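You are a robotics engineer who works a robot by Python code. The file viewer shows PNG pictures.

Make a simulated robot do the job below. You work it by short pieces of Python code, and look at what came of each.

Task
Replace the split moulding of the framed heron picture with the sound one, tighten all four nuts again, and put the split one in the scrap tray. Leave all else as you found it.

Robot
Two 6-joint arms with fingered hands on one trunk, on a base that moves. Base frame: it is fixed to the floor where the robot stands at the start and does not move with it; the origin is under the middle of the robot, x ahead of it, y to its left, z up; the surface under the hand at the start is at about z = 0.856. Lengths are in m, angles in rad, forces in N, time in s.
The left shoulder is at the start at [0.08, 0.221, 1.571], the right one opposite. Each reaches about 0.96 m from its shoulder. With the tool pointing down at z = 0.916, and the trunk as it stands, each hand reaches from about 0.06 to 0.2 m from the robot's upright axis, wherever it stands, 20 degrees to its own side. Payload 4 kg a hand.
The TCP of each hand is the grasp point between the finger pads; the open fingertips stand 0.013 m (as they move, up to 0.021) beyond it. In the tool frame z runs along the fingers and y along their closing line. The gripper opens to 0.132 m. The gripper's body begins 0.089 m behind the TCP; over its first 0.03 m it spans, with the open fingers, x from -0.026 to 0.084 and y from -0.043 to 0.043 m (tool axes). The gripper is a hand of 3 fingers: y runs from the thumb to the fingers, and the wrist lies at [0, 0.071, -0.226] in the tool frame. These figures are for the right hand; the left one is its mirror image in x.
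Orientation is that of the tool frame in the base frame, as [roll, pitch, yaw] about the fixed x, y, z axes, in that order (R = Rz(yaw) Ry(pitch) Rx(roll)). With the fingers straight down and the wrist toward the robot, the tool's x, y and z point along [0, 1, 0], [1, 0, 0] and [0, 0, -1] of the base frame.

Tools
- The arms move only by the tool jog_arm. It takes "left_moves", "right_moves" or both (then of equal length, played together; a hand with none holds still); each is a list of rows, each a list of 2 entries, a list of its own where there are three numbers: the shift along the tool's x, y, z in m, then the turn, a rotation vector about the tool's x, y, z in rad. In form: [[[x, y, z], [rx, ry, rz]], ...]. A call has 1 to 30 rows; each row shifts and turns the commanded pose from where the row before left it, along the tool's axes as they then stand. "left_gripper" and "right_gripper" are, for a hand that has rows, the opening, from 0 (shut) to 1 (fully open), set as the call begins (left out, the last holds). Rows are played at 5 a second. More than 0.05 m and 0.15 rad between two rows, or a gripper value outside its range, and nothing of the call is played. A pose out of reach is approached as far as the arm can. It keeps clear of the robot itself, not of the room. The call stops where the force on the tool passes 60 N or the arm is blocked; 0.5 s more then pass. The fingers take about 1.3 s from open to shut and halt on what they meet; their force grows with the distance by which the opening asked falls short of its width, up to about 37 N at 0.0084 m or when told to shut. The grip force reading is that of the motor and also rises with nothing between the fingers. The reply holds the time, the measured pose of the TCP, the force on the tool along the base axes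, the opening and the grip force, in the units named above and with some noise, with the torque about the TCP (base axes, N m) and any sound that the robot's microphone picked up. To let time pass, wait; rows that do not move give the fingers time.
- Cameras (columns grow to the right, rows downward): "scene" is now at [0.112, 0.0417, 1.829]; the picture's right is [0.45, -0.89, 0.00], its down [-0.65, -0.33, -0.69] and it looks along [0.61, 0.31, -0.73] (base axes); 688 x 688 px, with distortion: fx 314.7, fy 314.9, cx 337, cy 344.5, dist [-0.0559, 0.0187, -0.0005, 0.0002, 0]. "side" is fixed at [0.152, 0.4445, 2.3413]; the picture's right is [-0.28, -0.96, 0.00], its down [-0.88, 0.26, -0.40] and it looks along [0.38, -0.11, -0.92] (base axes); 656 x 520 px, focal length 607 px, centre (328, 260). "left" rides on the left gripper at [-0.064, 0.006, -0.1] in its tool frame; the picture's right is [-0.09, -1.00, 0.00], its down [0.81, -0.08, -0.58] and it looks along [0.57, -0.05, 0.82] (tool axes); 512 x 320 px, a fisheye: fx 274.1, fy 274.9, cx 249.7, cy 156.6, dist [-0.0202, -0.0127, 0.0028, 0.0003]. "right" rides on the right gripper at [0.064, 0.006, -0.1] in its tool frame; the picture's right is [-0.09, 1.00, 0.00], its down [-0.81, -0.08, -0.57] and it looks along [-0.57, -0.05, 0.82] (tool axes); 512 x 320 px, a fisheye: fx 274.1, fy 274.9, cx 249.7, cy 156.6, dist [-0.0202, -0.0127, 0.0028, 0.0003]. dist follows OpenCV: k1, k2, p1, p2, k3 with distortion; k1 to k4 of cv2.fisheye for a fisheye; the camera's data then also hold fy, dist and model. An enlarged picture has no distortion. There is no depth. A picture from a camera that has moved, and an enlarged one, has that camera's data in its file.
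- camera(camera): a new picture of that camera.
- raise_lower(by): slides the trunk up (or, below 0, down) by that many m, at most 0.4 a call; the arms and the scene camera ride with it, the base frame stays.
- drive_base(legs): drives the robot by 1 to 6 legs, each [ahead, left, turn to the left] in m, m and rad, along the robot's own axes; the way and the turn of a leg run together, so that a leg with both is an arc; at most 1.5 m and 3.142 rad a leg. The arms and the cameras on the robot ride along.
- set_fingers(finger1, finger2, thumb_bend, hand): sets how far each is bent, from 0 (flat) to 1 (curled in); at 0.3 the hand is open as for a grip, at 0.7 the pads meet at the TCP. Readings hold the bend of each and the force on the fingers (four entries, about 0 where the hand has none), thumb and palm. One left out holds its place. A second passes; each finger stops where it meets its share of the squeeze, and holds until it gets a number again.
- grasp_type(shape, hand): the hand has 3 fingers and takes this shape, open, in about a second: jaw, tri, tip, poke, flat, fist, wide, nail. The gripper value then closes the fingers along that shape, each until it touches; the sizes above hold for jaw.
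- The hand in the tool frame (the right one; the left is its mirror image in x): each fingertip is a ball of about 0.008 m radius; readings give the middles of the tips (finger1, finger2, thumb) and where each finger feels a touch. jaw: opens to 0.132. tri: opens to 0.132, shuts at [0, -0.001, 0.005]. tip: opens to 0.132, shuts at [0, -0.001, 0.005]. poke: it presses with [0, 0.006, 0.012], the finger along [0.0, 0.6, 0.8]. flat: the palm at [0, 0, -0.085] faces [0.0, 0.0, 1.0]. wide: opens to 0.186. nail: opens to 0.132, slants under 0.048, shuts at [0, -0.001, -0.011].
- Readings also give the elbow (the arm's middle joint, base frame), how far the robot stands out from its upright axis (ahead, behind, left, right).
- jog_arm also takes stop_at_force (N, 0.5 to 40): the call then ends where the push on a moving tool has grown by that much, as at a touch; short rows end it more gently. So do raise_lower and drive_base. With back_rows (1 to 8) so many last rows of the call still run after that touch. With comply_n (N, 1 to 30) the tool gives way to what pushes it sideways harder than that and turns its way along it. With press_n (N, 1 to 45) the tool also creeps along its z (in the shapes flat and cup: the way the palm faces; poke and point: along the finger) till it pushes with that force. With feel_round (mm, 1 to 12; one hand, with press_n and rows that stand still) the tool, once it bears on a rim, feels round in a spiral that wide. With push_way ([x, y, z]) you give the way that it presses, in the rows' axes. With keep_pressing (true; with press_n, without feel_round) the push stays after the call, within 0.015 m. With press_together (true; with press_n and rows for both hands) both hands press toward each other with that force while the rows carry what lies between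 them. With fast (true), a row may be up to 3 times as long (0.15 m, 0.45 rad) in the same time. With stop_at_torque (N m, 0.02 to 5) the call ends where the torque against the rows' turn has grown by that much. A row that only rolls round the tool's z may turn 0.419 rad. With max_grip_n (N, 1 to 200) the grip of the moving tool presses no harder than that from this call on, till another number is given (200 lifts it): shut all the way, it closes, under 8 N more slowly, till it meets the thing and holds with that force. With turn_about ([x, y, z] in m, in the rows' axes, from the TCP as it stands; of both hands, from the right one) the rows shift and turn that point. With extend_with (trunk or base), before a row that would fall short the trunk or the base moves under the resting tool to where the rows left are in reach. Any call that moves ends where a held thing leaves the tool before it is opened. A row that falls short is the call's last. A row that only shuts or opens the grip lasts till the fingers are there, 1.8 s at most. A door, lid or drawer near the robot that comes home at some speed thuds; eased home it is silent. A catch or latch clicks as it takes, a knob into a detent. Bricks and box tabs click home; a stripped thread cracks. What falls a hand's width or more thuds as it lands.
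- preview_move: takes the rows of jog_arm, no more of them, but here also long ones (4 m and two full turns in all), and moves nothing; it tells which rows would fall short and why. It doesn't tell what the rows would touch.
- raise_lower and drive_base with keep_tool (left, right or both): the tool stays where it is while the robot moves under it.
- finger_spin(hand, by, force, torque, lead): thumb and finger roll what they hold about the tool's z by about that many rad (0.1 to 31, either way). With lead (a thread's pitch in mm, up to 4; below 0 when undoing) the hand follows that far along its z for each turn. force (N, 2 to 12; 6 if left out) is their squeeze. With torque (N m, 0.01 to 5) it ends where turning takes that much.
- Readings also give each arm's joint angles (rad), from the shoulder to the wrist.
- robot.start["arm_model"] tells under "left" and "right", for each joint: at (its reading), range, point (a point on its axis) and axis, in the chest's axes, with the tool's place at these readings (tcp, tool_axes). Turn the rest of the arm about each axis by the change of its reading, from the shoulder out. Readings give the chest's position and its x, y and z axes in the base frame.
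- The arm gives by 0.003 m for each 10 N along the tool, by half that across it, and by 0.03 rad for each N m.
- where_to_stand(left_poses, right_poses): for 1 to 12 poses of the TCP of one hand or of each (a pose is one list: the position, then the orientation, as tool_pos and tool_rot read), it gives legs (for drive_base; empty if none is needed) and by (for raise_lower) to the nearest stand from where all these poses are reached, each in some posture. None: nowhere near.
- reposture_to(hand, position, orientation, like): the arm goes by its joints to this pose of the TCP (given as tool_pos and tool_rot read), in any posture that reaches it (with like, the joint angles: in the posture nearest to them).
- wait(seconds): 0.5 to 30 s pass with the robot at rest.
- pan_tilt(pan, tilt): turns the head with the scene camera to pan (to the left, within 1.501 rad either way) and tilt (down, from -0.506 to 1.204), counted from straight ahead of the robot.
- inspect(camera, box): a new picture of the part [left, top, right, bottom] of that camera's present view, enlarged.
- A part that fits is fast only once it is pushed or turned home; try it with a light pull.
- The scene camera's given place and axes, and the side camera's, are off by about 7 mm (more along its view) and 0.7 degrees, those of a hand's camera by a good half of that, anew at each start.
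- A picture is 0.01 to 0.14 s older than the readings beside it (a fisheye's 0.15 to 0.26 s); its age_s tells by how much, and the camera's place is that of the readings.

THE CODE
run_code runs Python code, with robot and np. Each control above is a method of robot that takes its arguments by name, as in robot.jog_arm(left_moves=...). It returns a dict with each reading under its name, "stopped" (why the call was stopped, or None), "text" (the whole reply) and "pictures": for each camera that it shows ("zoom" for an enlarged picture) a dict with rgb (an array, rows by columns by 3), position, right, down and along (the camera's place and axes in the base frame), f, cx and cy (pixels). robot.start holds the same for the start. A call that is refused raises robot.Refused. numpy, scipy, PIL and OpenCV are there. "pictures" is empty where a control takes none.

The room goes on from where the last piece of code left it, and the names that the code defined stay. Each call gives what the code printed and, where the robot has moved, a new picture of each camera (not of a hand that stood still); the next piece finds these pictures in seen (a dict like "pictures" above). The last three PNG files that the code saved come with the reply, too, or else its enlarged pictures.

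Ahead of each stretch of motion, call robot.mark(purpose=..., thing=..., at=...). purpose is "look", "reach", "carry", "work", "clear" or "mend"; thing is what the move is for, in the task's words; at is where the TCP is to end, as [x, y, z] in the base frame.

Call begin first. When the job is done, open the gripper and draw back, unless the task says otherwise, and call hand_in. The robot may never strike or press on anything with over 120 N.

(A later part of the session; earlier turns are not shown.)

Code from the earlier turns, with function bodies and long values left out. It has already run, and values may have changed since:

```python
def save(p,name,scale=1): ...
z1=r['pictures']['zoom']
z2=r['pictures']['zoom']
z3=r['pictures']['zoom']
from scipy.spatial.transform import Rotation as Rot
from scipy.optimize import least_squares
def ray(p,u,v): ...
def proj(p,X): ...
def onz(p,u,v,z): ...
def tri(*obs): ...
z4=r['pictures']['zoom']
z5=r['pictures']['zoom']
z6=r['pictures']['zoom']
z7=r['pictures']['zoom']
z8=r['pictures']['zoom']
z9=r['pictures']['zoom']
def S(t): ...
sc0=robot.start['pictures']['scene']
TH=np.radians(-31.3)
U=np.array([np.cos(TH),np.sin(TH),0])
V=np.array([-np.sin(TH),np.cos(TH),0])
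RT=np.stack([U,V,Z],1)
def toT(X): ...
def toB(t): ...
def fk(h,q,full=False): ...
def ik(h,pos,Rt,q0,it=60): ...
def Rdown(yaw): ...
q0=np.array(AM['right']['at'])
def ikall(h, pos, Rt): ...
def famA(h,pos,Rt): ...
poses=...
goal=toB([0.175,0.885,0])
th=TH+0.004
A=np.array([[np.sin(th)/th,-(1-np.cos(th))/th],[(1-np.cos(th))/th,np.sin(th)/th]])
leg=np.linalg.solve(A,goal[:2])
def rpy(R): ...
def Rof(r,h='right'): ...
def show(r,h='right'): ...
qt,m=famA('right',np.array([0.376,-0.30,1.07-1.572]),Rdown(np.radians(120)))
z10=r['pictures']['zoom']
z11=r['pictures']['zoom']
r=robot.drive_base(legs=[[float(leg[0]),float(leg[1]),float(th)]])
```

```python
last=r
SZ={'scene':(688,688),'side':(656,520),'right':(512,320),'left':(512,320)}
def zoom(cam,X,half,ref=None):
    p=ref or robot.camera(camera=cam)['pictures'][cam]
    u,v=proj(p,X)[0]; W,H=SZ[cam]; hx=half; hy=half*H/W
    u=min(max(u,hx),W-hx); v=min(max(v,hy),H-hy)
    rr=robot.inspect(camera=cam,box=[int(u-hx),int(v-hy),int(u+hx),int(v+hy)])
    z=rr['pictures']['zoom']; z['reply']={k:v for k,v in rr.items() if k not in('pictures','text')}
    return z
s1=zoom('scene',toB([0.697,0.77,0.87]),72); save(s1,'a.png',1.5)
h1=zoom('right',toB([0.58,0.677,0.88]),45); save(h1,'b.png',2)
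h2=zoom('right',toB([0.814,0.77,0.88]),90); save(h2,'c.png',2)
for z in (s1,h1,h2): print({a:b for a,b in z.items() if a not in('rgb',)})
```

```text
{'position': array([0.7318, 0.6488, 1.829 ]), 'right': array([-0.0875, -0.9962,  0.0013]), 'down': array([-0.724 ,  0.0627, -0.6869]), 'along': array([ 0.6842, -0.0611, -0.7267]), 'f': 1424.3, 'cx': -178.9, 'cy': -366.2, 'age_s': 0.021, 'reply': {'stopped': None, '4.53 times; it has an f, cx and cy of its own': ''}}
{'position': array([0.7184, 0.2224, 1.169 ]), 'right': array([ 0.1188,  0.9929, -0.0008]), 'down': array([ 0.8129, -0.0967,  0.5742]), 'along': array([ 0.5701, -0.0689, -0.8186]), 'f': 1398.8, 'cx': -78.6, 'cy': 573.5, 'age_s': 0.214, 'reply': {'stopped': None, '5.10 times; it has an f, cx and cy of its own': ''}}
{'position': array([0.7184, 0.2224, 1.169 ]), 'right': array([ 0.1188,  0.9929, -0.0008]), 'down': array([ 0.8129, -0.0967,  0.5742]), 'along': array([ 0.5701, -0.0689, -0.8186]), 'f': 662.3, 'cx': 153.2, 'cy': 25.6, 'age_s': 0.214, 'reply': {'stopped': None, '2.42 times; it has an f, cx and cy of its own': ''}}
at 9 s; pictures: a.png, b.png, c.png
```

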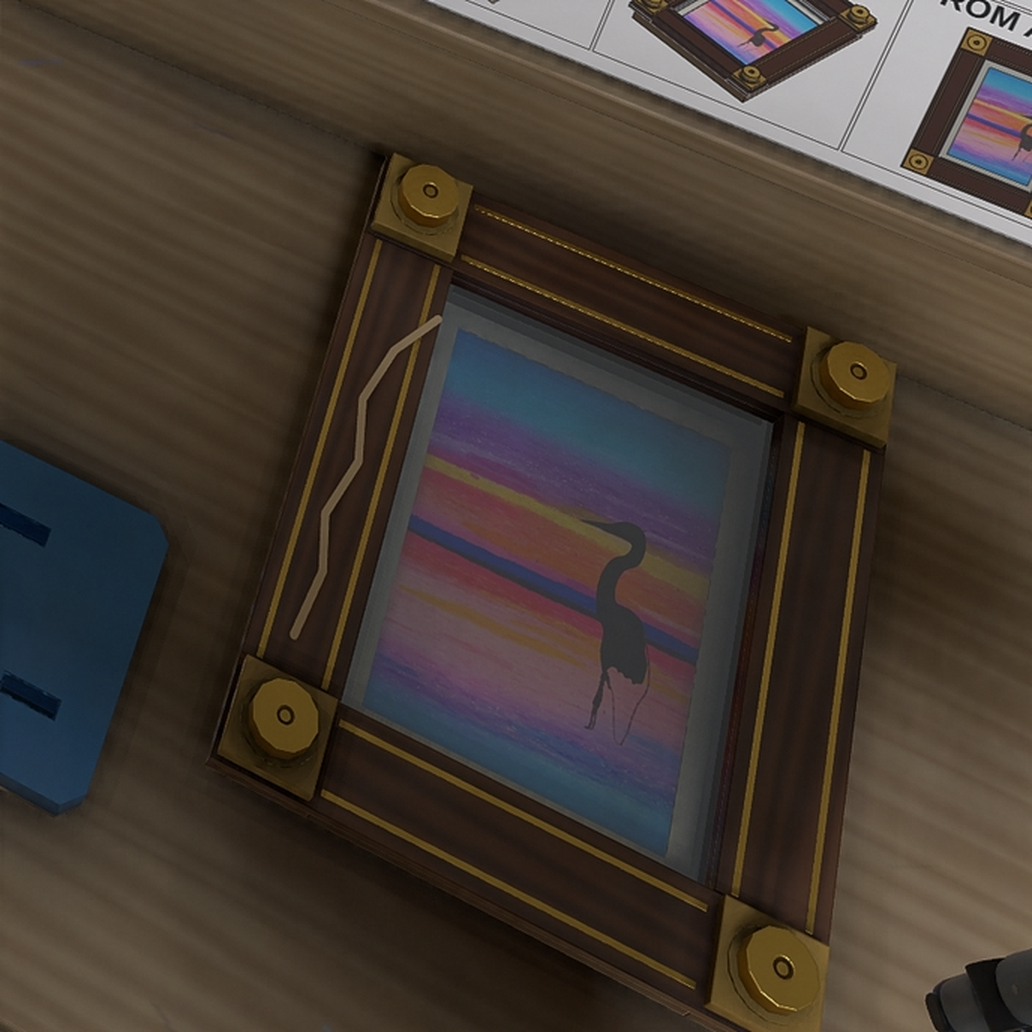

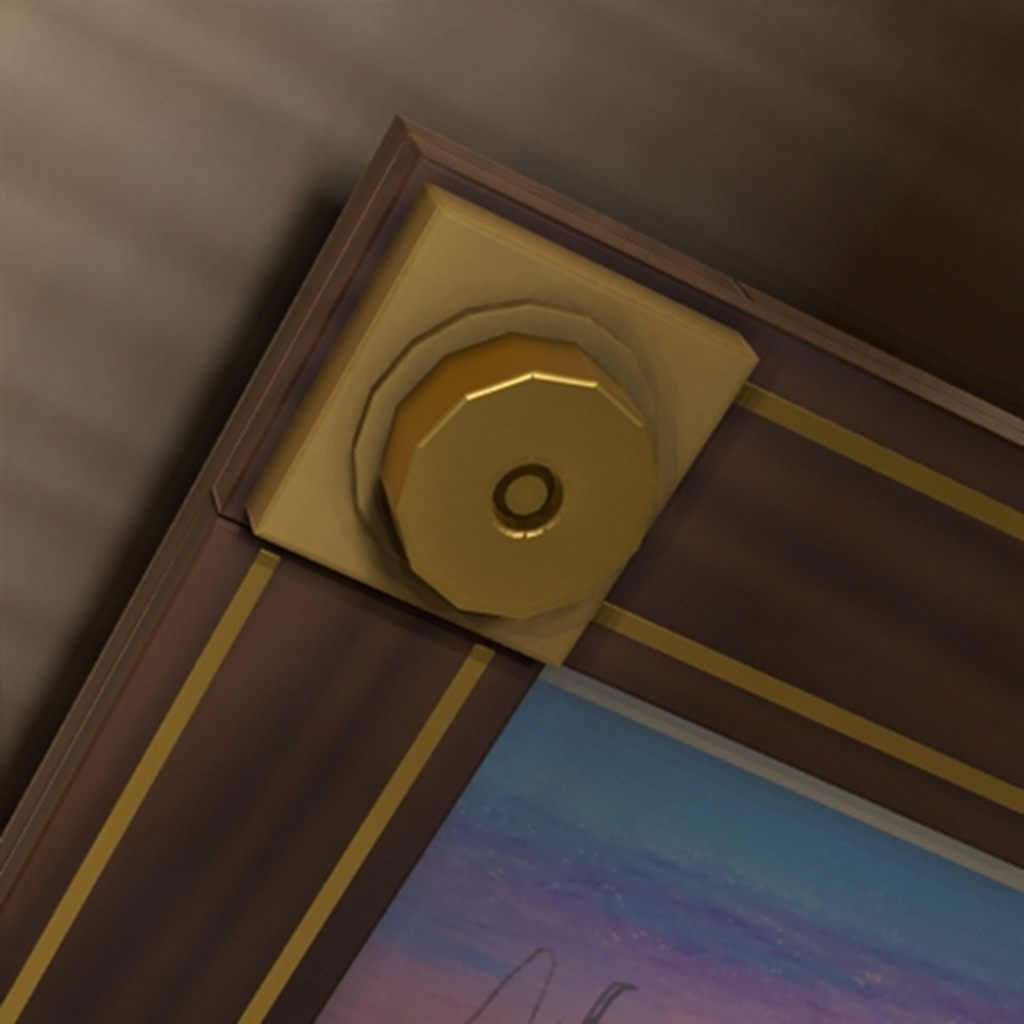

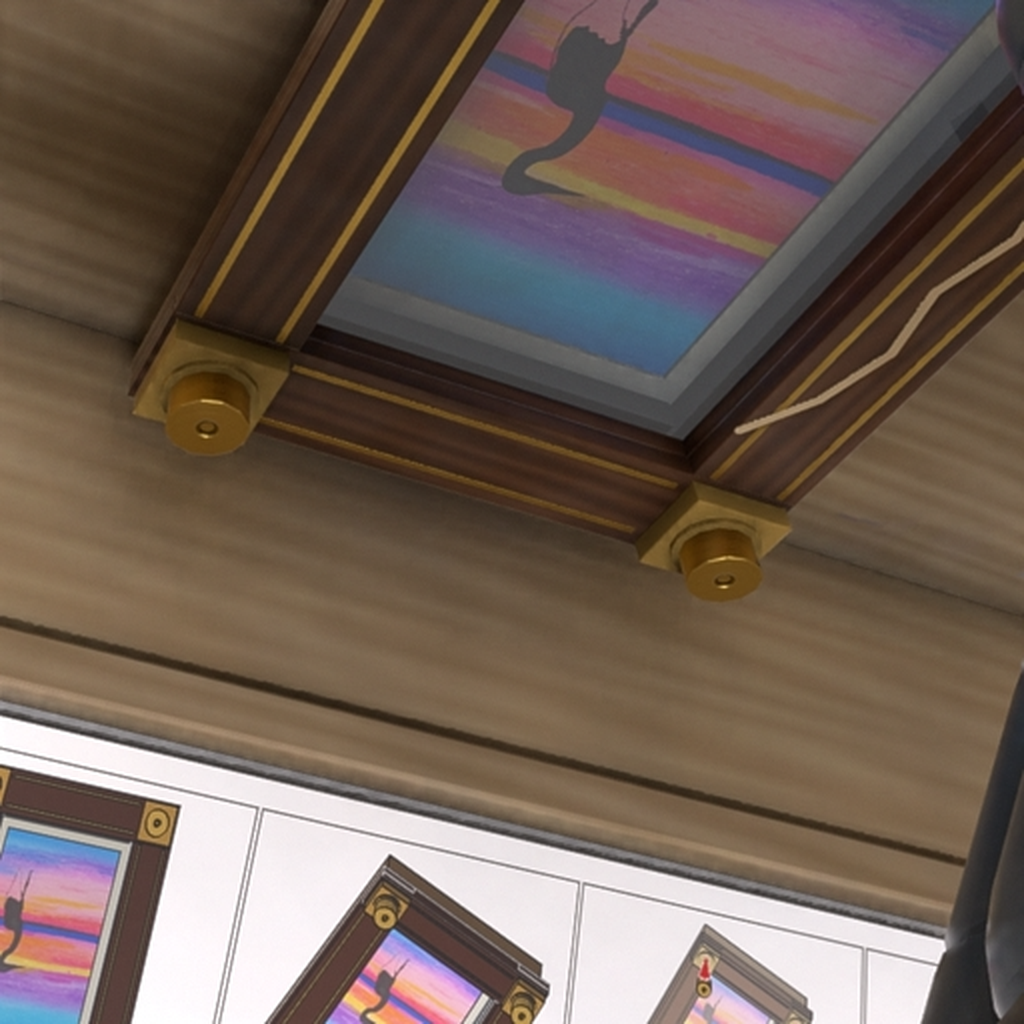

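```python
h3=zoom('right',toB([0.58,0.862,0.88]),45); save(h3,'a.png',1.5)
h4=zoom('right',toB([0.686,0.5,0.825]),100); save(h4,'b.png',2)
OBS=[]  # (cam, pic, name, u, v)
def ob(cam,p,s,**kw):
    for n,(u,v) in kw.items(): OBS.append((cam,p,n,(u+0.5)/s-0.5,(v+0.5)/s-0.5))
ob('side',z1,1,FL=(248,62),FR=(498,119),NL=(146,345),NR=(409,409))
ob('side',z11,1.5,FL=(179,193),FR=(738,320),pFRnl=(668,381),pFRnr=(779,405),pFRfr=(808,309),pFRfl=(696,285),crack1=(200,362))
ob('scene',z3,1,FL=(323,105),FR=(470,237),NL=(91,210),NR=(228,362),holeF=(596,434),holeN=(365,598))
ob('scene',z5,1.5,NL=(215,256),NR=(662,750),pNRnr=(641,878),pNRnl=(543,768),pNRfr=(773,809),mNRnr=(636,908),crack1=(876,76),crack0=(327,253))
ob('scene',z10,1.5,FR=(798,392),pFRnr=(782,513),pFRnl=(679,419),pFRfr=(896,448),crack1=(221,131),inFL=(299,98))
ob('scene',s1,1.5,FL=(430,190),FR=(858,372),NL=(285,714),NR=(783,968),crack1=(438,319),crack0=(294,636),pFRfl=(808,326),pFRfr=(896,367),pNRfr=(829,949))
ob('right',h1,2,NR=(528,496),pNRnr=(436,203),pNRnl=(760,362),pNRfr=(256,533),pNRfl=(561,667),mNRnr=(415,152))
ob('right',h2,2,FR=(207,429),FL=(724,581),crack1=(739,431),pFRnr=(175,337),pFRnl=(289,370),pFRfr=(133,413))
ob('side',z4,1.5,holeF=(510,124),holeN=(417,648))
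for cam,p,n,u,v in OBS:
    pass
names=sorted(set(o[2] for o in OBS))
for n in names:
    o=[(p,u,v) for c,p,m,u,v in OBS if m==n]
    if len(o)>1:
        X,e=tri(*o); print(n,toT(X),e)
```

```text
FL [0.7932 0.8462 0.9149] [0.0078, 0.0078, 0.0082, 0.008, 0.0017]
FR [0.796  0.6659 0.9124] [0.0085, 0.0086, 0.0053, 0.0055, 0.0077, 0.0018]
NL [0.5677 0.8438 0.9087] [0.0117, 0.0024, 0.0033, 0.0065]
NR [0.5665 0.6633 0.9125] [0.0106, 0.0041, 0.004, 0.0059, 0.0028]
crack0 [0.602  0.8403 0.8918] [0.0007, 0.0007]
crack1 [0.7506 0.8242 0.8925] [0.0115, 0.0052, 0.0053, 0.0054, 0.0043]
holeF [0.8023 0.5095 0.8264] [0.0043, 0.0043]
holeN [0.5695 0.4938 0.821 ] [0.0036, 0.0036]
mNRnr [0.5476 0.6433 0.8897] [0.0031, 0.0031]
pFRfl [0.793  0.6862 0.9334] [0.0038, 0.0038]
pFRfr [0.8108 0.6463 0.9038] [0.0094, 0.0061, 0.005, 0.0012]
pFRnl [0.7897 0.6909 0.8828] [0.0059, 0.0036, 0.0043]
pFRnr [0.7899 0.654  0.8833] [0.0065, 0.0033, 0.0045]
pNRfr [0.5834 0.6422 0.9041] [0.0034, 0.0017, 0.0044]
pNRnl [0.5487 0.6809 0.8993] [0.0035, 0.0035]
pNRnr [0.5497 0.6455 0.8965] [0.0033, 0.0033]
at 9 s; pictures: a.png, b.png
```

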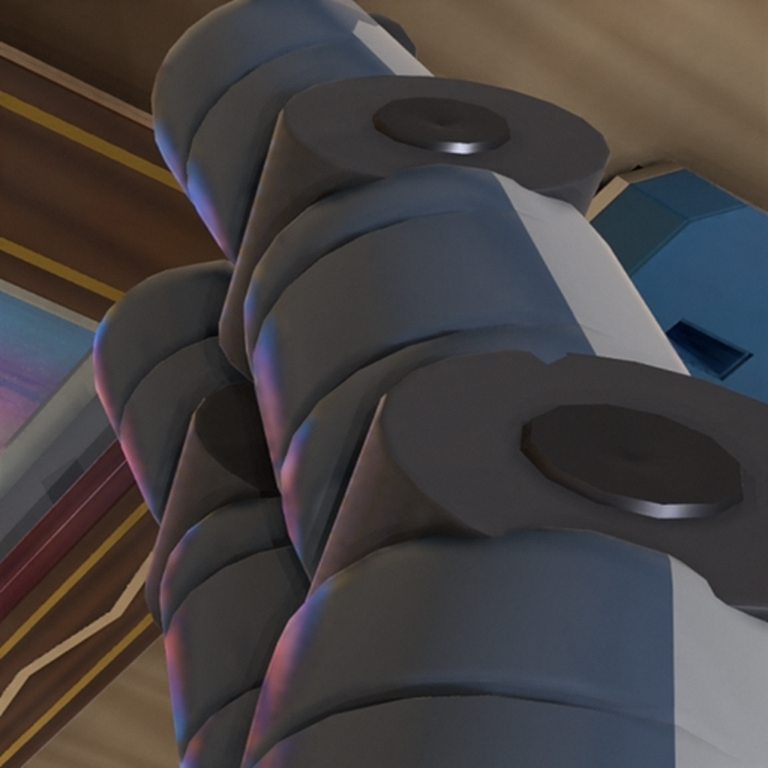

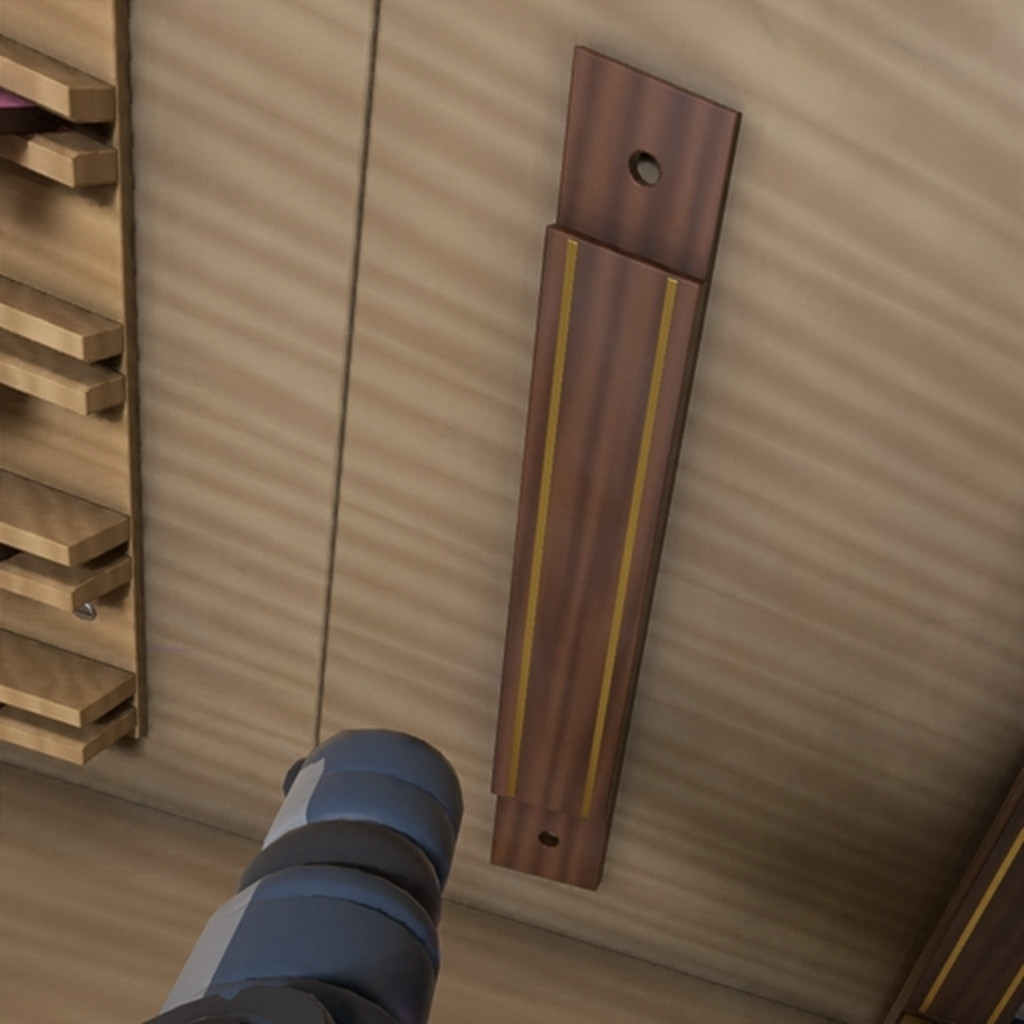

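```python
ob('right',h4,2,holeN=(645,168),holeF=(548,838))
ob('side',z9,1.5,spot=(511,453),bluespot=(295,423),screw=(775,516),seamFront=(680,575))
ob('scene',z8,1.5,spot=(270,352),bluespot=(26,114),screw=(594,734),seamFront=(366,699))
ob('side',z6,1.5,shelfCorner=(121,204),sheetNL=(682,320),yellow=(191,520),slot1=(421,650),slot5=(676,698),slot4=(670,634),rackNR=(362,469))
ob('scene',z7,1.5,shelfCorner=(517,170),sheetNL=(945,507),yellow=(336,482),slot1=(401,690),slot5=(598,893),slot4=(659,832),rackNR=(528,528))
CAL={c:np.zeros(6) for c in ('scene','side','right')}
def cor(cam,p,c=None):
    c=CAL[cam] if c is None else c
    Rc=np.stack([p['right'],p['down'],p['along']],1).astype(float)
    uu,_,vt=np.linalg.svd(Rc); Rc=uu@vt
    R2=Rc@Rot.from_rotvec(c[3:]).as_matrix()
    q=dict(p); q['position']=np.array(p['position'])+Rc@c[:3]; q['right'],q['down'],q['along']=R2.T
    return q
# silhouette points of fingertips: (pic, tip centre in base frame, pixel)
SIL=[]
def tipB(r,i): return np.array(r['right_tool_pos'])+Rof(r)@np.array(r['right_fingertips'][i])
def sil(p,s,r,i,pts):
    for u,v in pts: SIL.append((p,tipB(r,i),(u+.5)/s-.5,(v+.5)/s-.5))
sil(h4,2,last,2,[(330,739),(380,729),(420,738),(448,762),(463,800)])
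sil(h3,1.5,last,0,[(152,100),(160,62),(190,26),(232,2)])
sil(h3,1.5,last,1,[(94,345),(104,315),(140,284),(190,266)])
def ba(verbose=True,usesil=True):
    names=[n for n in sorted(set(o[2] for o in OBS)) if sum(o[2]==n for o in OBS)>1]
    X0=np.array([tri(*[(cor(c,p),u,v) for c,p,m,u,v in OBS if m==n])[0] for n in names])
    cams=list(CAL)
    def res(x):
        C={c:x[6*i:6*i+6] for i,c in enumerate(cams)}; rad=x[18]; X=x[19:].reshape(-1,3); out=[]; cache={}
        for c,p,n,u,v in OBS:
            if n not in names: continue
            q=cache.get(id(p))
            if q is None: q=cache[id(p)]=cor(c,p,C[c])
            Xn=X[names.index(n)]; d=(Xn-q['position'])@q['along']
            e=(proj(q,Xn)[0]-[u,v])*d/q['f']
            out+=list(e/(0.0006 if c=='right' else 0.0012))
        if usesil:
          for p,T,u,v in SIL:
            o,d=ray(cor('right',p,C['right']),u,v); w=T-o
            out.append((np.linalg.norm(w-(w@d)*d)-rad)/0.0007)
        out.append((rad-0.008)/0.0007)
        for c in cams:
            k=0.55 if c=='right' else 1
            out+=list(C[c][:3]/(k*np.array([0.004,0.004,0.008])))+list(C[c][3:]/(k*0.007))
        return np.array(out)
    sol=least_squares(res,np.r_[np.concatenate([CAL[c] for c in cams]),0.008,X0.ravel()],loss='soft_l1',f_scale=2,x_scale=0.001)
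    for i,c in enumerate(cams): CAL[c]=sol.x[6*i:6*i+6]
    X=dict(zip(names,sol.x[19:].reshape(-1,3)))
    if verbose:
        print('cost',sol.cost,'n',len(sol.fun),'rad',sol.x[18]); 
        for c in cams: print(c,CAL[c][:3]*1000,np.degrees(CAL[c][3:]))
        for n in names: print(n,toT(X[n]),tri(*[(cor(c,p),u,v) for c,p,m,u,v in OBS if m==n])[1])
    return X
X=ba()
```

```text
cost 7.922889827277426 n 184 rad 0.008339079340718637
scene [-2.9626  2.0243 -6.568 ] [ 0.3871 -0.2455  0.4269]
side [ 1.0286 -0.0983  0.9862] [0.0066 0.174  0.1778]
right [ 2.8216 -0.7447  0.4986] [ 0.051  -0.129   0.1262]
FL [0.7925 0.8465 0.9158] [0.0002, 0.0, 0.0005, 0.0006, 0.0001]
FR [0.7926 0.6668 0.9153] [0.0001, 0.0002, 0.0004, 0.0003, 0.0001, 0.0002]
NL [0.563  0.8468 0.9161] [0.0001, 0.0006, 0.0004, 0.0005]
NR [0.5631 0.6668 0.9148] [0.0002, 0.0002, 0.0002, 0.0003, 0.0003]
bluespot [0.4862 0.7956 0.852 ] [0.0001, 0.0001]
crack0 [0.5976 0.8493 0.8957] [0.0003, 0.0003]
crack1 [0.7478 0.8275 0.8952] [0.0006, 0.0004, 0.0004, 0.0001, 0.0003]
holeF [0.7808 0.5031 0.8567] [0.0001, 0.0001, 0.0002]
holeN [0.5511 0.4874 0.8564] [0.0003, 0.0004, 0.0002]
mNRnr [0.543  0.6459 0.8956] [0.0003, 0.0003]
pFRfl [0.8104 0.6846 0.9025] [0.0005, 0.0005]
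pFRfr [0.8097 0.6487 0.9028] [0.0005, 0.0003, 0.0007, 0.0002]
pFRnl [0.7747 0.6847 0.9008] [0.0003, 0.0001, 0.0003]
pFRnr [0.7756 0.6491 0.9006] [0.0001, 0.0004, 0.0004]
pNRfr [0.5809 0.6488 0.9019] [0.0001, 0.0002, 0.0001]
pNRnl [0.5454 0.6851 0.9014] [0.0003, 0.0003]
pNRnr [0.5451 0.6481 0.9025] [0.0002, 0.0002]
rackNR [0.6939 1.3003 0.8583] [0.0003, 0.0003]
screw [0.5081 0.3481 0.858 ] [0.0001, 0.0001]
seamFront [0.4348 0.4187 0.8495] [0.0006, 0.0006]
sheetNL [0.8407 1.0163 0.9882] [0.0002, 0.0002]
shelfCorner [0.8344 1.5508 0.9834] [0.0001, 0.0001]
slot1 [0.5237 1.1665 0.8776] [0.0003, 0.0003]
slot4 [0.5943 0.9617 0.8777] [0.0003, 0.0003]
slot5 [0.5358 0.9358 0.8784] [0.0004, 0.0004]
spot [0.5096 0.5948 0.8494] [0.0002, 0.0002]
yellow [0.6051 1.4324 0.8539] [0.0003, 0.0003]
at 9 s; pictures: none, as the robot has not moved
```

```python
def px(u,v,s): return ((u+.5)/s-.5,(v+.5)/s-.5)
def onzT(cam,p,u,v,s,z): return toT(onz(cor(cam,p),*px(u,v,s),z))
for uv in [(2,300),(130,341),(790,543),(1020,612)]: print('riser base',onzT('right',h2,*uv,2,0.850))
for uv in [(5,762),(440,897),(890,1020)]: print('riser base h4',onzT('right',h4,*uv,2,0.850))
for uv in [(0,146),(120,172),(830,337),(980,371)]: print('riser base side',onzT('side',z11,*uv,1.5,0.850))
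def onu(cam,p,u,v,s,uu):
    o,d=ray(cor(cam,p),*px(u,v,s)); o=toT(o); d=toT(d); return o+d*(uu-o[0])/d[0]
for uu in (0.825,0.83,0.835):
    print(uu,'dark line',onu('right',h2,2,621,2,uu),onu('right',h2,960,861,2,uu),'side',onu('side',z11,984,174,1.5,uu),onu('side',z11,240,2,1.5,uu),'scene',onu('scene',z10,940,150,1.5,uu))
print('sound corners',[onzT('right',h4,*uv,2,0.856) for uv in [(576,46),(741,113),(491,862),(598,889)]],[onzT('right',h4,*uv,2,0.862) for uv in [(547,226),(700,282),(491,792)]])
# nut size
pts=np.array([onzT('right',h1,*uv,2,0.915) for uv in [(420,447),(467,398),(533,374),(599,386),(643,426),(660,487),(640,548),(595,600),(528,618),(462,610),(415,570),(399,510)]])
print('nut R',np.linalg.norm(pts[:,:2]-pts[:,:2].mean(0),axis=1),pts.mean(0))
print('nut hole',np.linalg.norm(onzT('right',h1,492,496,2,0.915)-onzT('right',h1,564,496,2,0.915)),'stud',np.linalg.norm(onzT('right',h1,505,494,2,0.915)-onzT('right',h1,548,494,2,0.915)))
print('mould hole',np.linalg.norm(onzT('right',h4,628,168,2,0.856)-onzT('right',h4,662,168,2,0.856)))
# sheet
ob('scene',s1,1.5)
print('sheet',toT(tri((cor('side',z2),617,76),(cor('scene',sc0),488,268))[0]),toT(tri((cor('side',z2),542,473),(cor('scene',sc0),440,337))[0]))
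```

```text
riser base [0.8358 0.6053 0.85  ]
riser base [0.8367 0.6515 0.85  ]
riser base [0.8375 0.9288 0.85  ]
riser base [0.837  1.0443 0.85  ]
riser base h4 [0.8336 0.3138 0.85  ]
riser base h4 [0.8348 0.4674 0.85  ]
riser base h4 [0.8264 0.6575 0.85  ]
riser base side [0.836  0.9262 0.85  ]
riser base side [0.8365 0.8854 0.85  ]
riser base side [0.8353 0.6462 0.85  ]
riser base side [0.8353 0.5966 0.85  ]
0.825 dark line [0.825  0.6253 0.9681] [0.825  0.9423 0.9697] side [0.825  0.6001 0.9736] [0.825  0.8321 0.9763] scene [0.825  0.6694 0.9756]
0.83 dark line [0.83   0.6262 0.965 ] [0.83   0.948  0.9667] side [0.83   0.6009 0.9662] [0.83   0.8341 0.969 ] scene [0.83   0.6732 0.9699]
0.835 dark line [0.835  0.6271 0.962 ] [0.835  0.9537 0.9636] side [0.835  0.6016 0.9588] [0.835  0.8361 0.9616] scene [0.835  0.677  0.9643]
sound corners [array([0.533 , 0.4661, 0.856 ]), array([0.5296, 0.5066, 0.856 ]), array([0.8021, 0.485 , 0.856 ]), array([0.7986, 0.5253, 0.856 ])] [array([0.5735, 0.4684, 0.862 ]), array([0.57  , 0.5081, 0.862 ]), array([0.7632, 0.4818, 0.862 ])]
nut R [0.0122 0.0123 0.0123 0.0121 0.012  0.0122 0.0123 0.0129 0.0122 0.0124 0.0124 0.0124] [0.5631 0.6668 0.915 ]
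nut hole 0.006833654216670221 stud 0.004079462322434839
mould hole 0.008789614637456807
sheet [0.9906 0.5973 1.2434] [0.8363 0.5966 0.9931]
at 9 s; pictures: none, as the robot has not moved
```

```python
from scipy.spatial.transform import Slerp
def RT_(yaw,tilt=(0,0)):  # tool down, y at 'yaw' deg in table frame; tilt = rotvec about table u,v (deg)
    return RT@Rot.from_rotvec(np.radians([tilt[0],tilt[1],0])).as_matrix()@Rdown(np.radians(yaw))
def cur(r=None,h='right'):
    r=r or last; return np.array(r[h+'_tool_pos']),Rof(r,h)
def rows_for(wps,v=0.035,w=0.13,blend=0.02,h='right',start=None,ease=True,vend=None):
    p0,R0=start or cur(h=h)
    Ps=[p0]+[toB(a[0]) for a in wps]; Rs=[R0]
    for a in wps: Rs.append(Rs[-1] if a[1] is None else (RT_(a[1]) if np.isscalar(a[1]) else a[1]))
    n=len(Ps)-1; sl=Slerp(np.arange(n+1),Rot.from_matrix(np.array(Rs)))
    s=np.linspace(0,n,200*n+1); Pd=np.stack([np.interp(s,np.arange(n+1),np.array(Ps)[:,k]) for k in range(3)],1)
    for i in range(1,n):
        la=np.linalg.norm(Ps[i]-Ps[i-1]); lb=np.linalg.norm(Ps[i+1]-Ps[i]); b=min(blend,0.49*la,0.49*lb)
        if b<1e-4: continue
        sa,sb=i-b/la,i+b/lb; A=Ps[i]+(Ps[i-1]-Ps[i])*b/la; B=Ps[i]+(Ps[i+1]-Ps[i])*b/lb
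        m=(s>=sa)&(s<=sb); t=np.interp(s[m],[sa,i,sb],[0,.5,1])[:,None]
        Pd[m]=(1-t)**2*A+2*t*(1-t)*Ps[i]+t**2*B
    Rd=sl(s); vs=np.array([ (a[2] if len(a)>2 else v) for a in wps]); vv=vs[np.minimum(s[:-1].astype(int),n-1)]
    c=np.maximum(np.linalg.norm(np.diff(Pd,axis=0),axis=1)/vv,(Rd[:-1].inv()*Rd[1:]).magnitude()/w)+1e-9
    C=np.r_[0,np.cumsum(c)]
    N=int(np.ceil(C[-1]+(1.0 if ease and C[-1]>1.5 else 0))); N=max(N,1)
    wt=np.ones(N)
    if ease and N>2: wt[0]=wt[-1]=0.5
    tt=np.r_[0,np.cumsum(wt)]/wt.sum()*C[-1]; ss=np.clip(np.interp(tt,C,s),0,n)
    Pk=np.stack([np.interp(ss,s,Pd[:,k]) for k in range(3)],1); Rk=sl(ss).as_matrix()
    return [[(Rk[i].T@(Pk[i+1]-Pk[i])).tolist(),Rot.from_matrix(Rk[i].T@Rk[i+1]).as_rotvec().tolist()] for i in range(N)]
ZR=[[0,0,0],[0,0,0]]
def jog(rows,grip=None,h='right',**kw):
    global last
    a={h+'_moves':rows}
    if grip is not None: a[h+'_gripper']=float(min(1,max(0,grip/0.132)))
    last=robot.jog_arm(**a,**kw); show(last,h)
    extra=[l for l in last['text'].split('\n') if not l.startswith(('left_','right_','clock','trunk tr','robot x','stands','chest','head'))]
    if extra: print('   >>',extra)
    return last
def go(wps,grip=None,h='right',v=0.035,w=0.13,blend=0.02,pad=0,**kw):
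    return jog(rows_for(wps,v,w,blend,h)+[ZR]*pad,grip,h,**kw)
def mark(purpose,thing,t): robot.mark(purpose=purpose,thing=thing,at=[round(float(x),4) for x in toB(t)])
NUT={'NR':np.array([0.5631,0.6668]),'FR':np.array([0.7926,0.6668]),'NL':np.array([0.563,0.8468]),'FL':np.array([0.7926,0.8467])}
mark('reach','near right nut',[*NUT['NR'],0.921])
last=robot.grasp_type(shape='tip',hand='right'); print(last['right_fingertips'],last['right_bend'],last['right_width'])
last=robot.raise_lower(by=-0.075); show(last)
go([([*NUT['NR'],0.955],120)],grip=0.042,pad=1); print(last['right_fingertips'],last['right_bend'])
h5=zoom('right',toB([*NUT['NR'],0.915]),45); save(h5,'a.png',2); r5=last
```

```text
[[0.0125, 0.0743, 0.0055], [-0.0114, 0.0742, 0.0045], [0.0004, -0.0745, 0.0043]] [0.3, 0.3, 0.3] 0.1318
t 11.2 stop None | T [0.5556 0.5894 0.9954] yaw 119.95 zax [ 0.0006  0.001  -1.    ] | F [-0.  -0.1 -0.6] Tq [ 0.01 -0.01 -0.03] | w 0.1318 gf 0.1 ff [0.0, 0.0, 0.0, 0.0, 0.0, 0.1] | q [0.075, -0.278, 0.0, 2.244, -0.559, -1.529, -2.276] chest z 1.4967
t 12.8 stop None | T [0.564  0.6644 0.9546] yaw 119.83 zax [-0.0012  0.     -1.    ] | F [0.1 0.8 0. ] Tq [-0.03 -0.02  0.01] | w 0.0448 gf 20.2 ff [0.0, 0.0, 0.1, 0.0, 0.1, 0.0] | q [-0.201, -0.269, 0.0, 2.114, -0.654, -1.581, -1.993] chest z 1.4968
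   >> ["right joints allow a turn about the tool's z of: [0.524, -0.873]"]
[[0.0116, 0.0301, 0.0042], [-0.0119, 0.0303, 0.004], [0.0001, -0.0279, 0.0032]] [0.57, 0.57, 0.56]
at 13 s; pictures: scene, right, left, side, a.png
```

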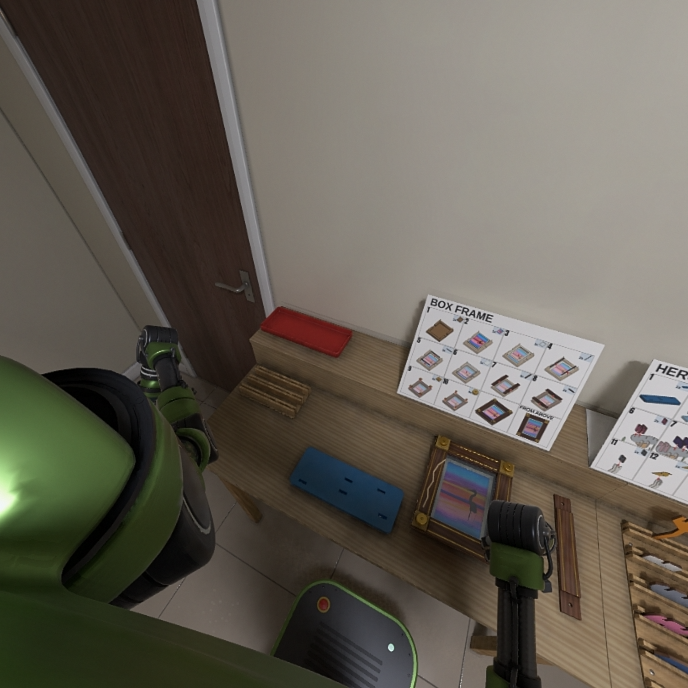

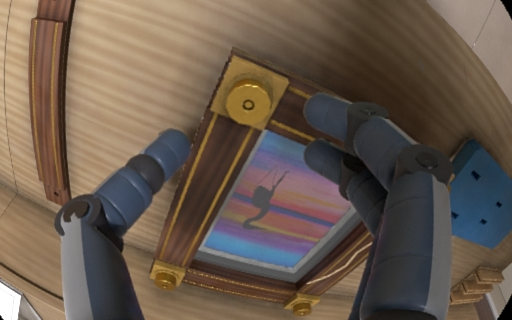

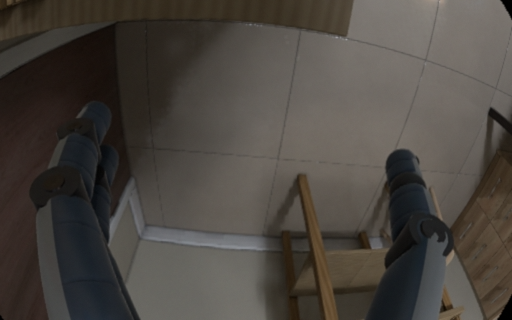

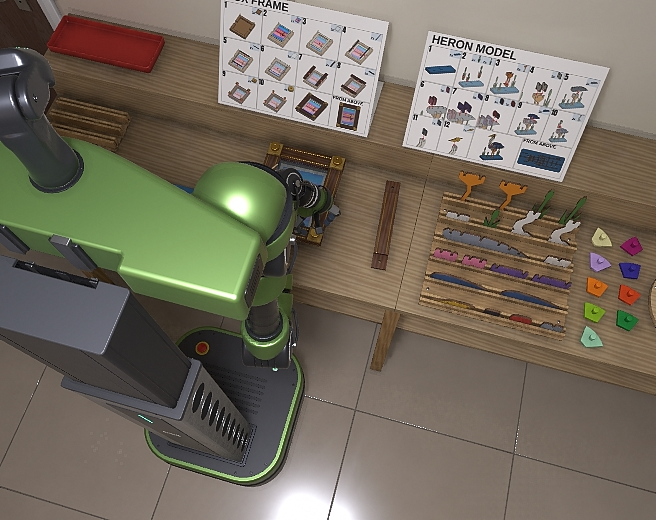

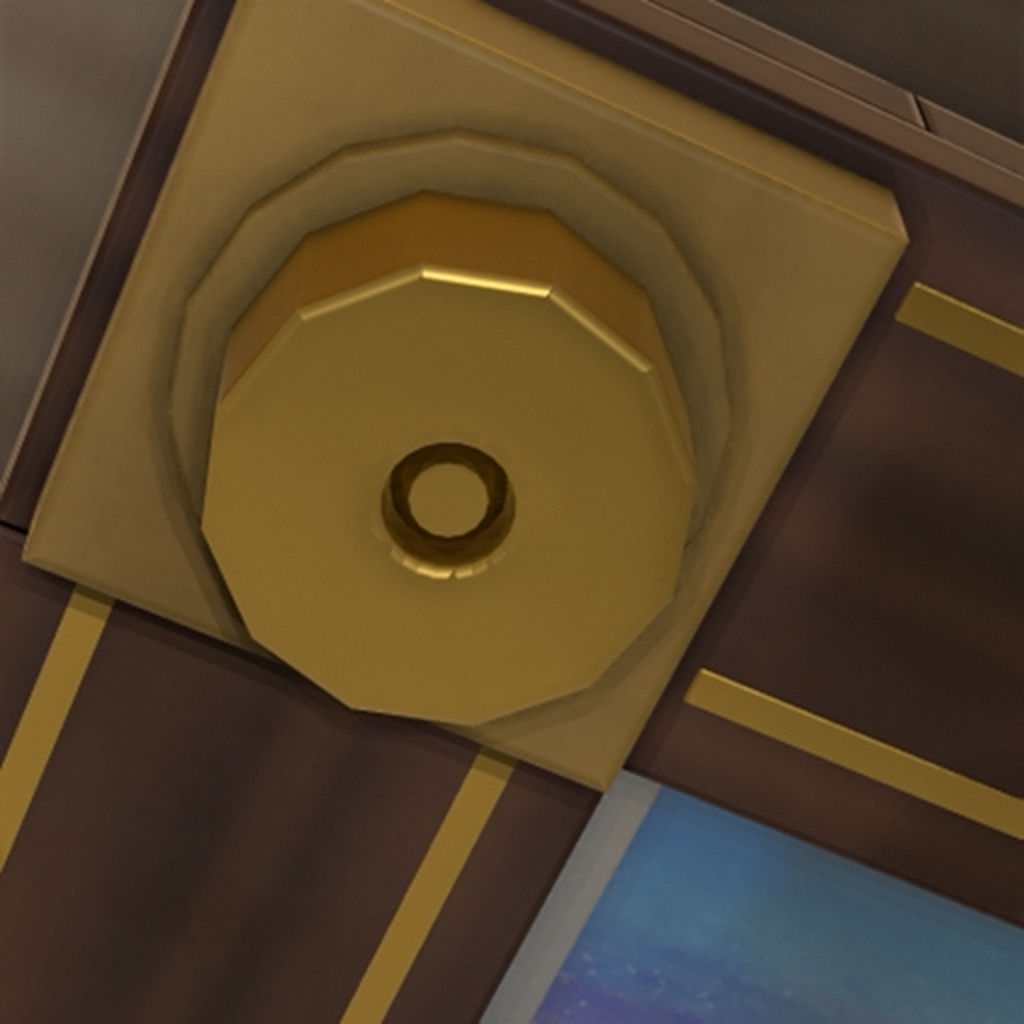

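```python
print(h5['position'],robot.camera(camera='right')['text'][:600])
ob('right',h5,2,NR=(449,506),pNRnl=(907,240),pNRfr=(24,560),pNRfl=(607,792))
h6=zoom('right',toB([0.7926,0.757,0.915]),90); save(h6,'a.png',2)
h7=zoom('right',(tipB(r5,0)+tipB(r5,1))/2,45); save(h7,'b.png',1.5)
h8=zoom('right',tipB(r5,2),45); save(h8,'c.png',1.5)
```

```text
[0.7632 0.282  1.0551] taken
at 13 s; pictures: a.png, b.png, c.png
```

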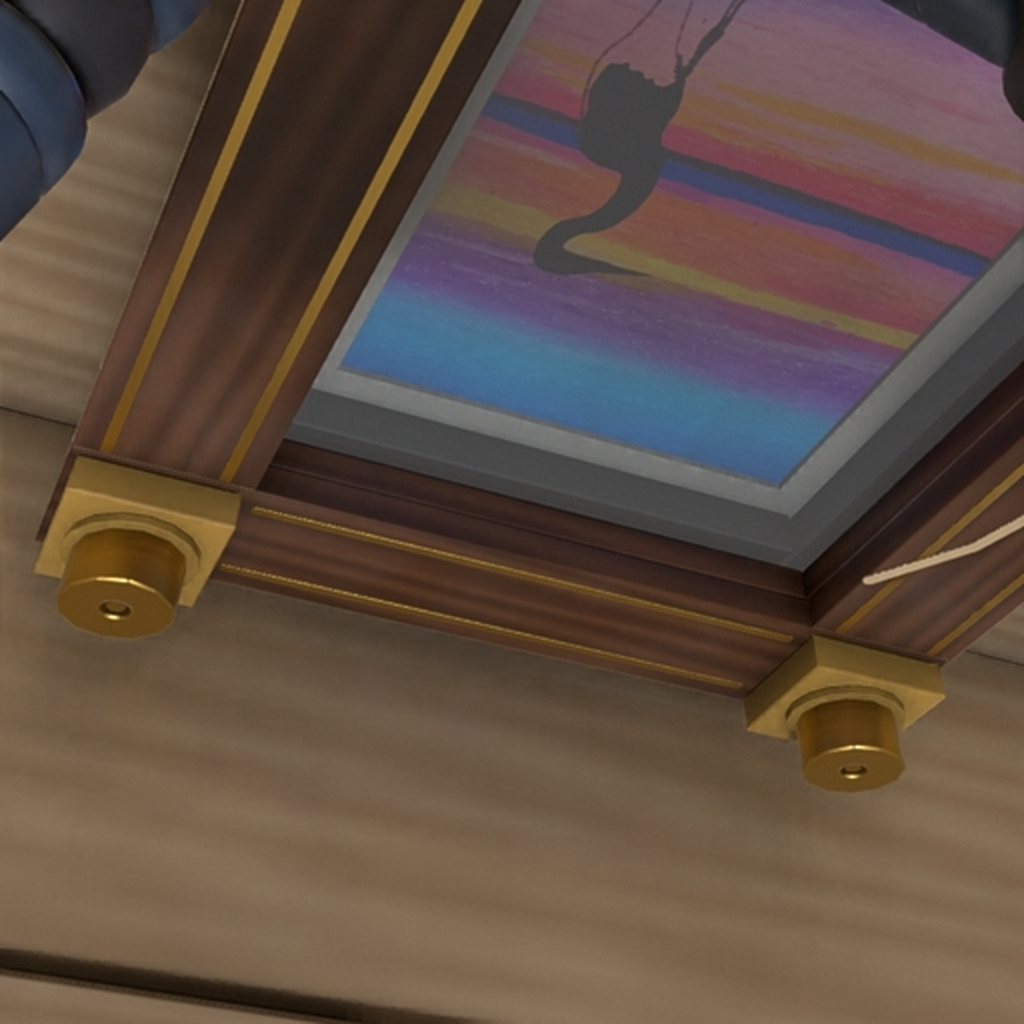

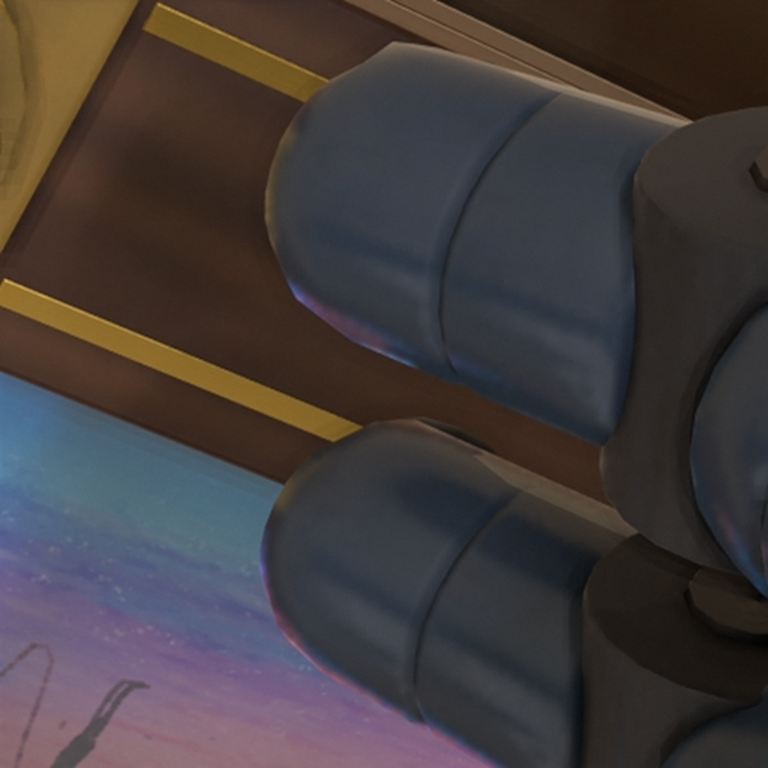

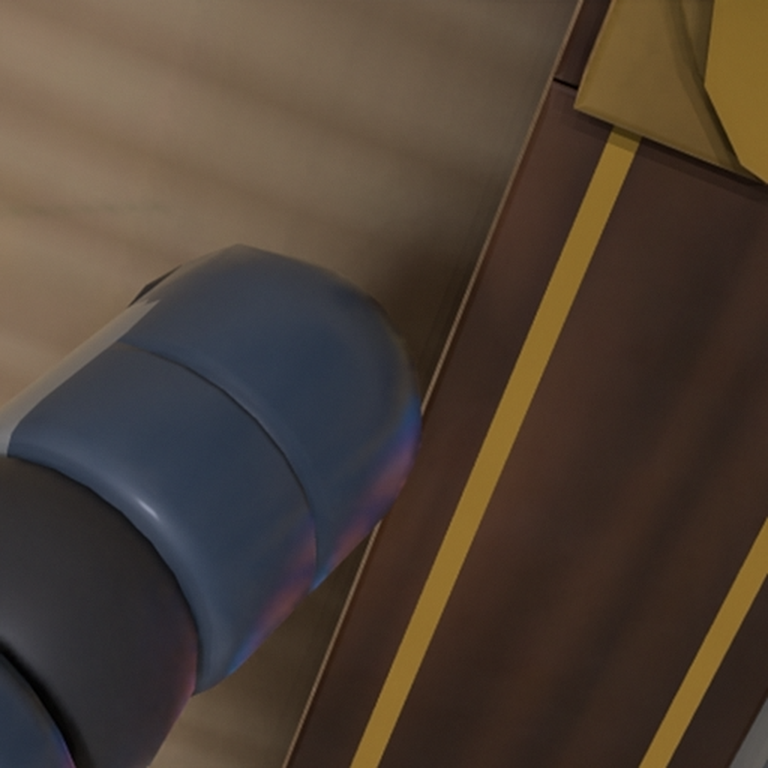

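```python
ob('right',h6,2,FR=(116,608),FL=(852,771),crack1=(868,580),pFRnl=(233,526),pFRfl=(192,606),pFRfr=(35,571))
X=ba()
print('NR from h5',onzT('right',h5,449,506,2,X['NR'][2]))
for i,p in ((0,h7),(1,h7),(2,h8)): print((proj(cor('right',p),tipB(r5,i))+.5)*1.5)
```

```text
cost 13.482633312666286 n 206 rad 0.008362901767893182
scene [-2.3829  1.5553 -7.2102] [ 0.2849 -0.2863  0.426 ]
side [ 1.1027 -0.1187  1.1152] [-0.0485  0.205   0.1271]
right [ 3.2675 -0.0561  0.5616] [ 0.3968 -0.2879  0.0436]
FL [0.7919 0.8457 0.9138] [0.0002, 0.0001, 0.0006, 0.0007, 0.0003, 0.0001]
FR [0.7919 0.6659 0.9138] [0.0001, 0.0002, 0.0003, 0.0003, 0.0002, 0.0003, 0.0002]
NL [0.562  0.8459 0.9148] [0.0002, 0.0006, 0.0004, 0.0005]
NR [0.5621 0.6656 0.9142] [0.0002, 0.0002, 0.0002, 0.0003, 0.0003, 0.0005]
bluespot [0.485  0.7942 0.8513] [0.0001, 0.0001]
crack0 [0.5967 0.8484 0.8943] [0.0003, 0.0003]
crack1 [0.7471 0.8267 0.8933] [0.0005, 0.0004, 0.0004, 0.0001, 0.0002, 0.0003]
holeF [0.7798 0.502  0.8561] [0.0, 0.0001, 0.0001]
holeN [0.5503 0.4861 0.8558] [0.0004, 0.0004, 0.0003]
mNRnr [0.5425 0.6456 0.8936] [0.0003, 0.0003]
pFRfl [0.8098 0.6836 0.9009] [0.0005, 0.0005, 0.0001]
pFRfr [0.8089 0.6478 0.9013] [0.0004, 0.0003, 0.0006, 0.0002, 0.0002]
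pFRnl [0.772  0.6829 0.9017] [0.0003, 0.0004, 0.0006, 0.0004]
pFRnr [0.7747 0.6481 0.8994] [0.0001, 0.0005, 0.0004]
pNRfl [0.5794 0.6831 0.9025] [0.0004, 0.0004]
pNRfr [0.5798 0.6476 0.9016] [0.0002, 0.0004, 0.0006, 0.0004]
pNRnl [0.544  0.6833 0.9021] [0.0003, 0.0007, 0.0006]
pNRnr [0.5447 0.6478 0.9004] [0.0001, 0.0001]
rackNR [0.6925 1.2992 0.8566] [0.0003, 0.0003]
screw [0.5072 0.3468 0.8575] [0.0001, 0.0001]
seamFront [0.4339 0.4173 0.849 ] [0.0005, 0.0005]
sheetNL [0.8397 1.0154 0.9865] [0.0002, 0.0002]
shelfCorner [0.8331 1.5502 0.9811] [0.0001, 0.0001]
slot1 [0.5223 1.1652 0.8764] [0.0003, 0.0003]
slot4 [0.593  0.9605 0.8765] [0.0003, 0.0003]
slot5 [0.5345 0.9345 0.8775] [0.0004, 0.0004]
spot [0.5085 0.5935 0.8487] [0.0002, 0.0002]
yellow [0.6036 1.4312 0.8521] [0.0003, 0.0003]
NR from h5 [0.5619 0.6652 0.9142]
[[331.5405 221.6308]]
[[321.4505 582.8903]]
[[360.5083 409.7342]]
at 13 s; pictures: none, as the robot has not moved
```

```python
NUT={'NR':np.array([0.5620,0.6655]),'FR':np.array([0.7919,0.6658]),'NL':np.array([0.562,0.8458]),'FL':np.array([0.7919,0.8458])}
mark('reach','near right nut',[*NUT['NR'],0.9155])
go([([*NUT['NR'],0.9155],120)],v=0.012,pad=2,stop_at_force=6); print(last['right_fingertips'],last['right_bend'])
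h9=zoom('right',toB([*NUT['NR'],0.912]),100); save(h9,'a.png',2); r9=last
print([(proj(cor('right',h9),tipB(last,i))+.5)*2 for i in range(3)],(proj(cor('right',h9),toB([*NUT['NR'],0.9142]))+.5)*2)
```

```text
t 14.9 stop None | T [0.5615 0.6652 0.9152] yaw 119.83 zax [-0.0012  0.     -1.    ] | F [0.6 1.2 0. ] Tq [ 0.02 -0.03  0.01] | w 0.0419 gf 0.1 ff [0.1, 0.0, 0.0, 0.0, 0.1, 0.0] | q [-0.209, -0.286, 0.0, 2.012, -0.658, -1.492, -1.915] chest z 1.4968
   >> ["right joints allow a turn about the tool's z of: [0.698, -0.873]"]
[[0.0121, 0.0291, 0.0042], [-0.0113, 0.0288, 0.0055], [0.0004, -0.0298, 0.0037]] [0.57, 0.57, 0.57]
[array([[804.5187, 379.2108]]), array([[793.1744, 590.5466]]), array([[175.404 , 547.5894]])] [[488.2423 546.7365]]
at 15 s; pictures: scene, right, side, a.png
```

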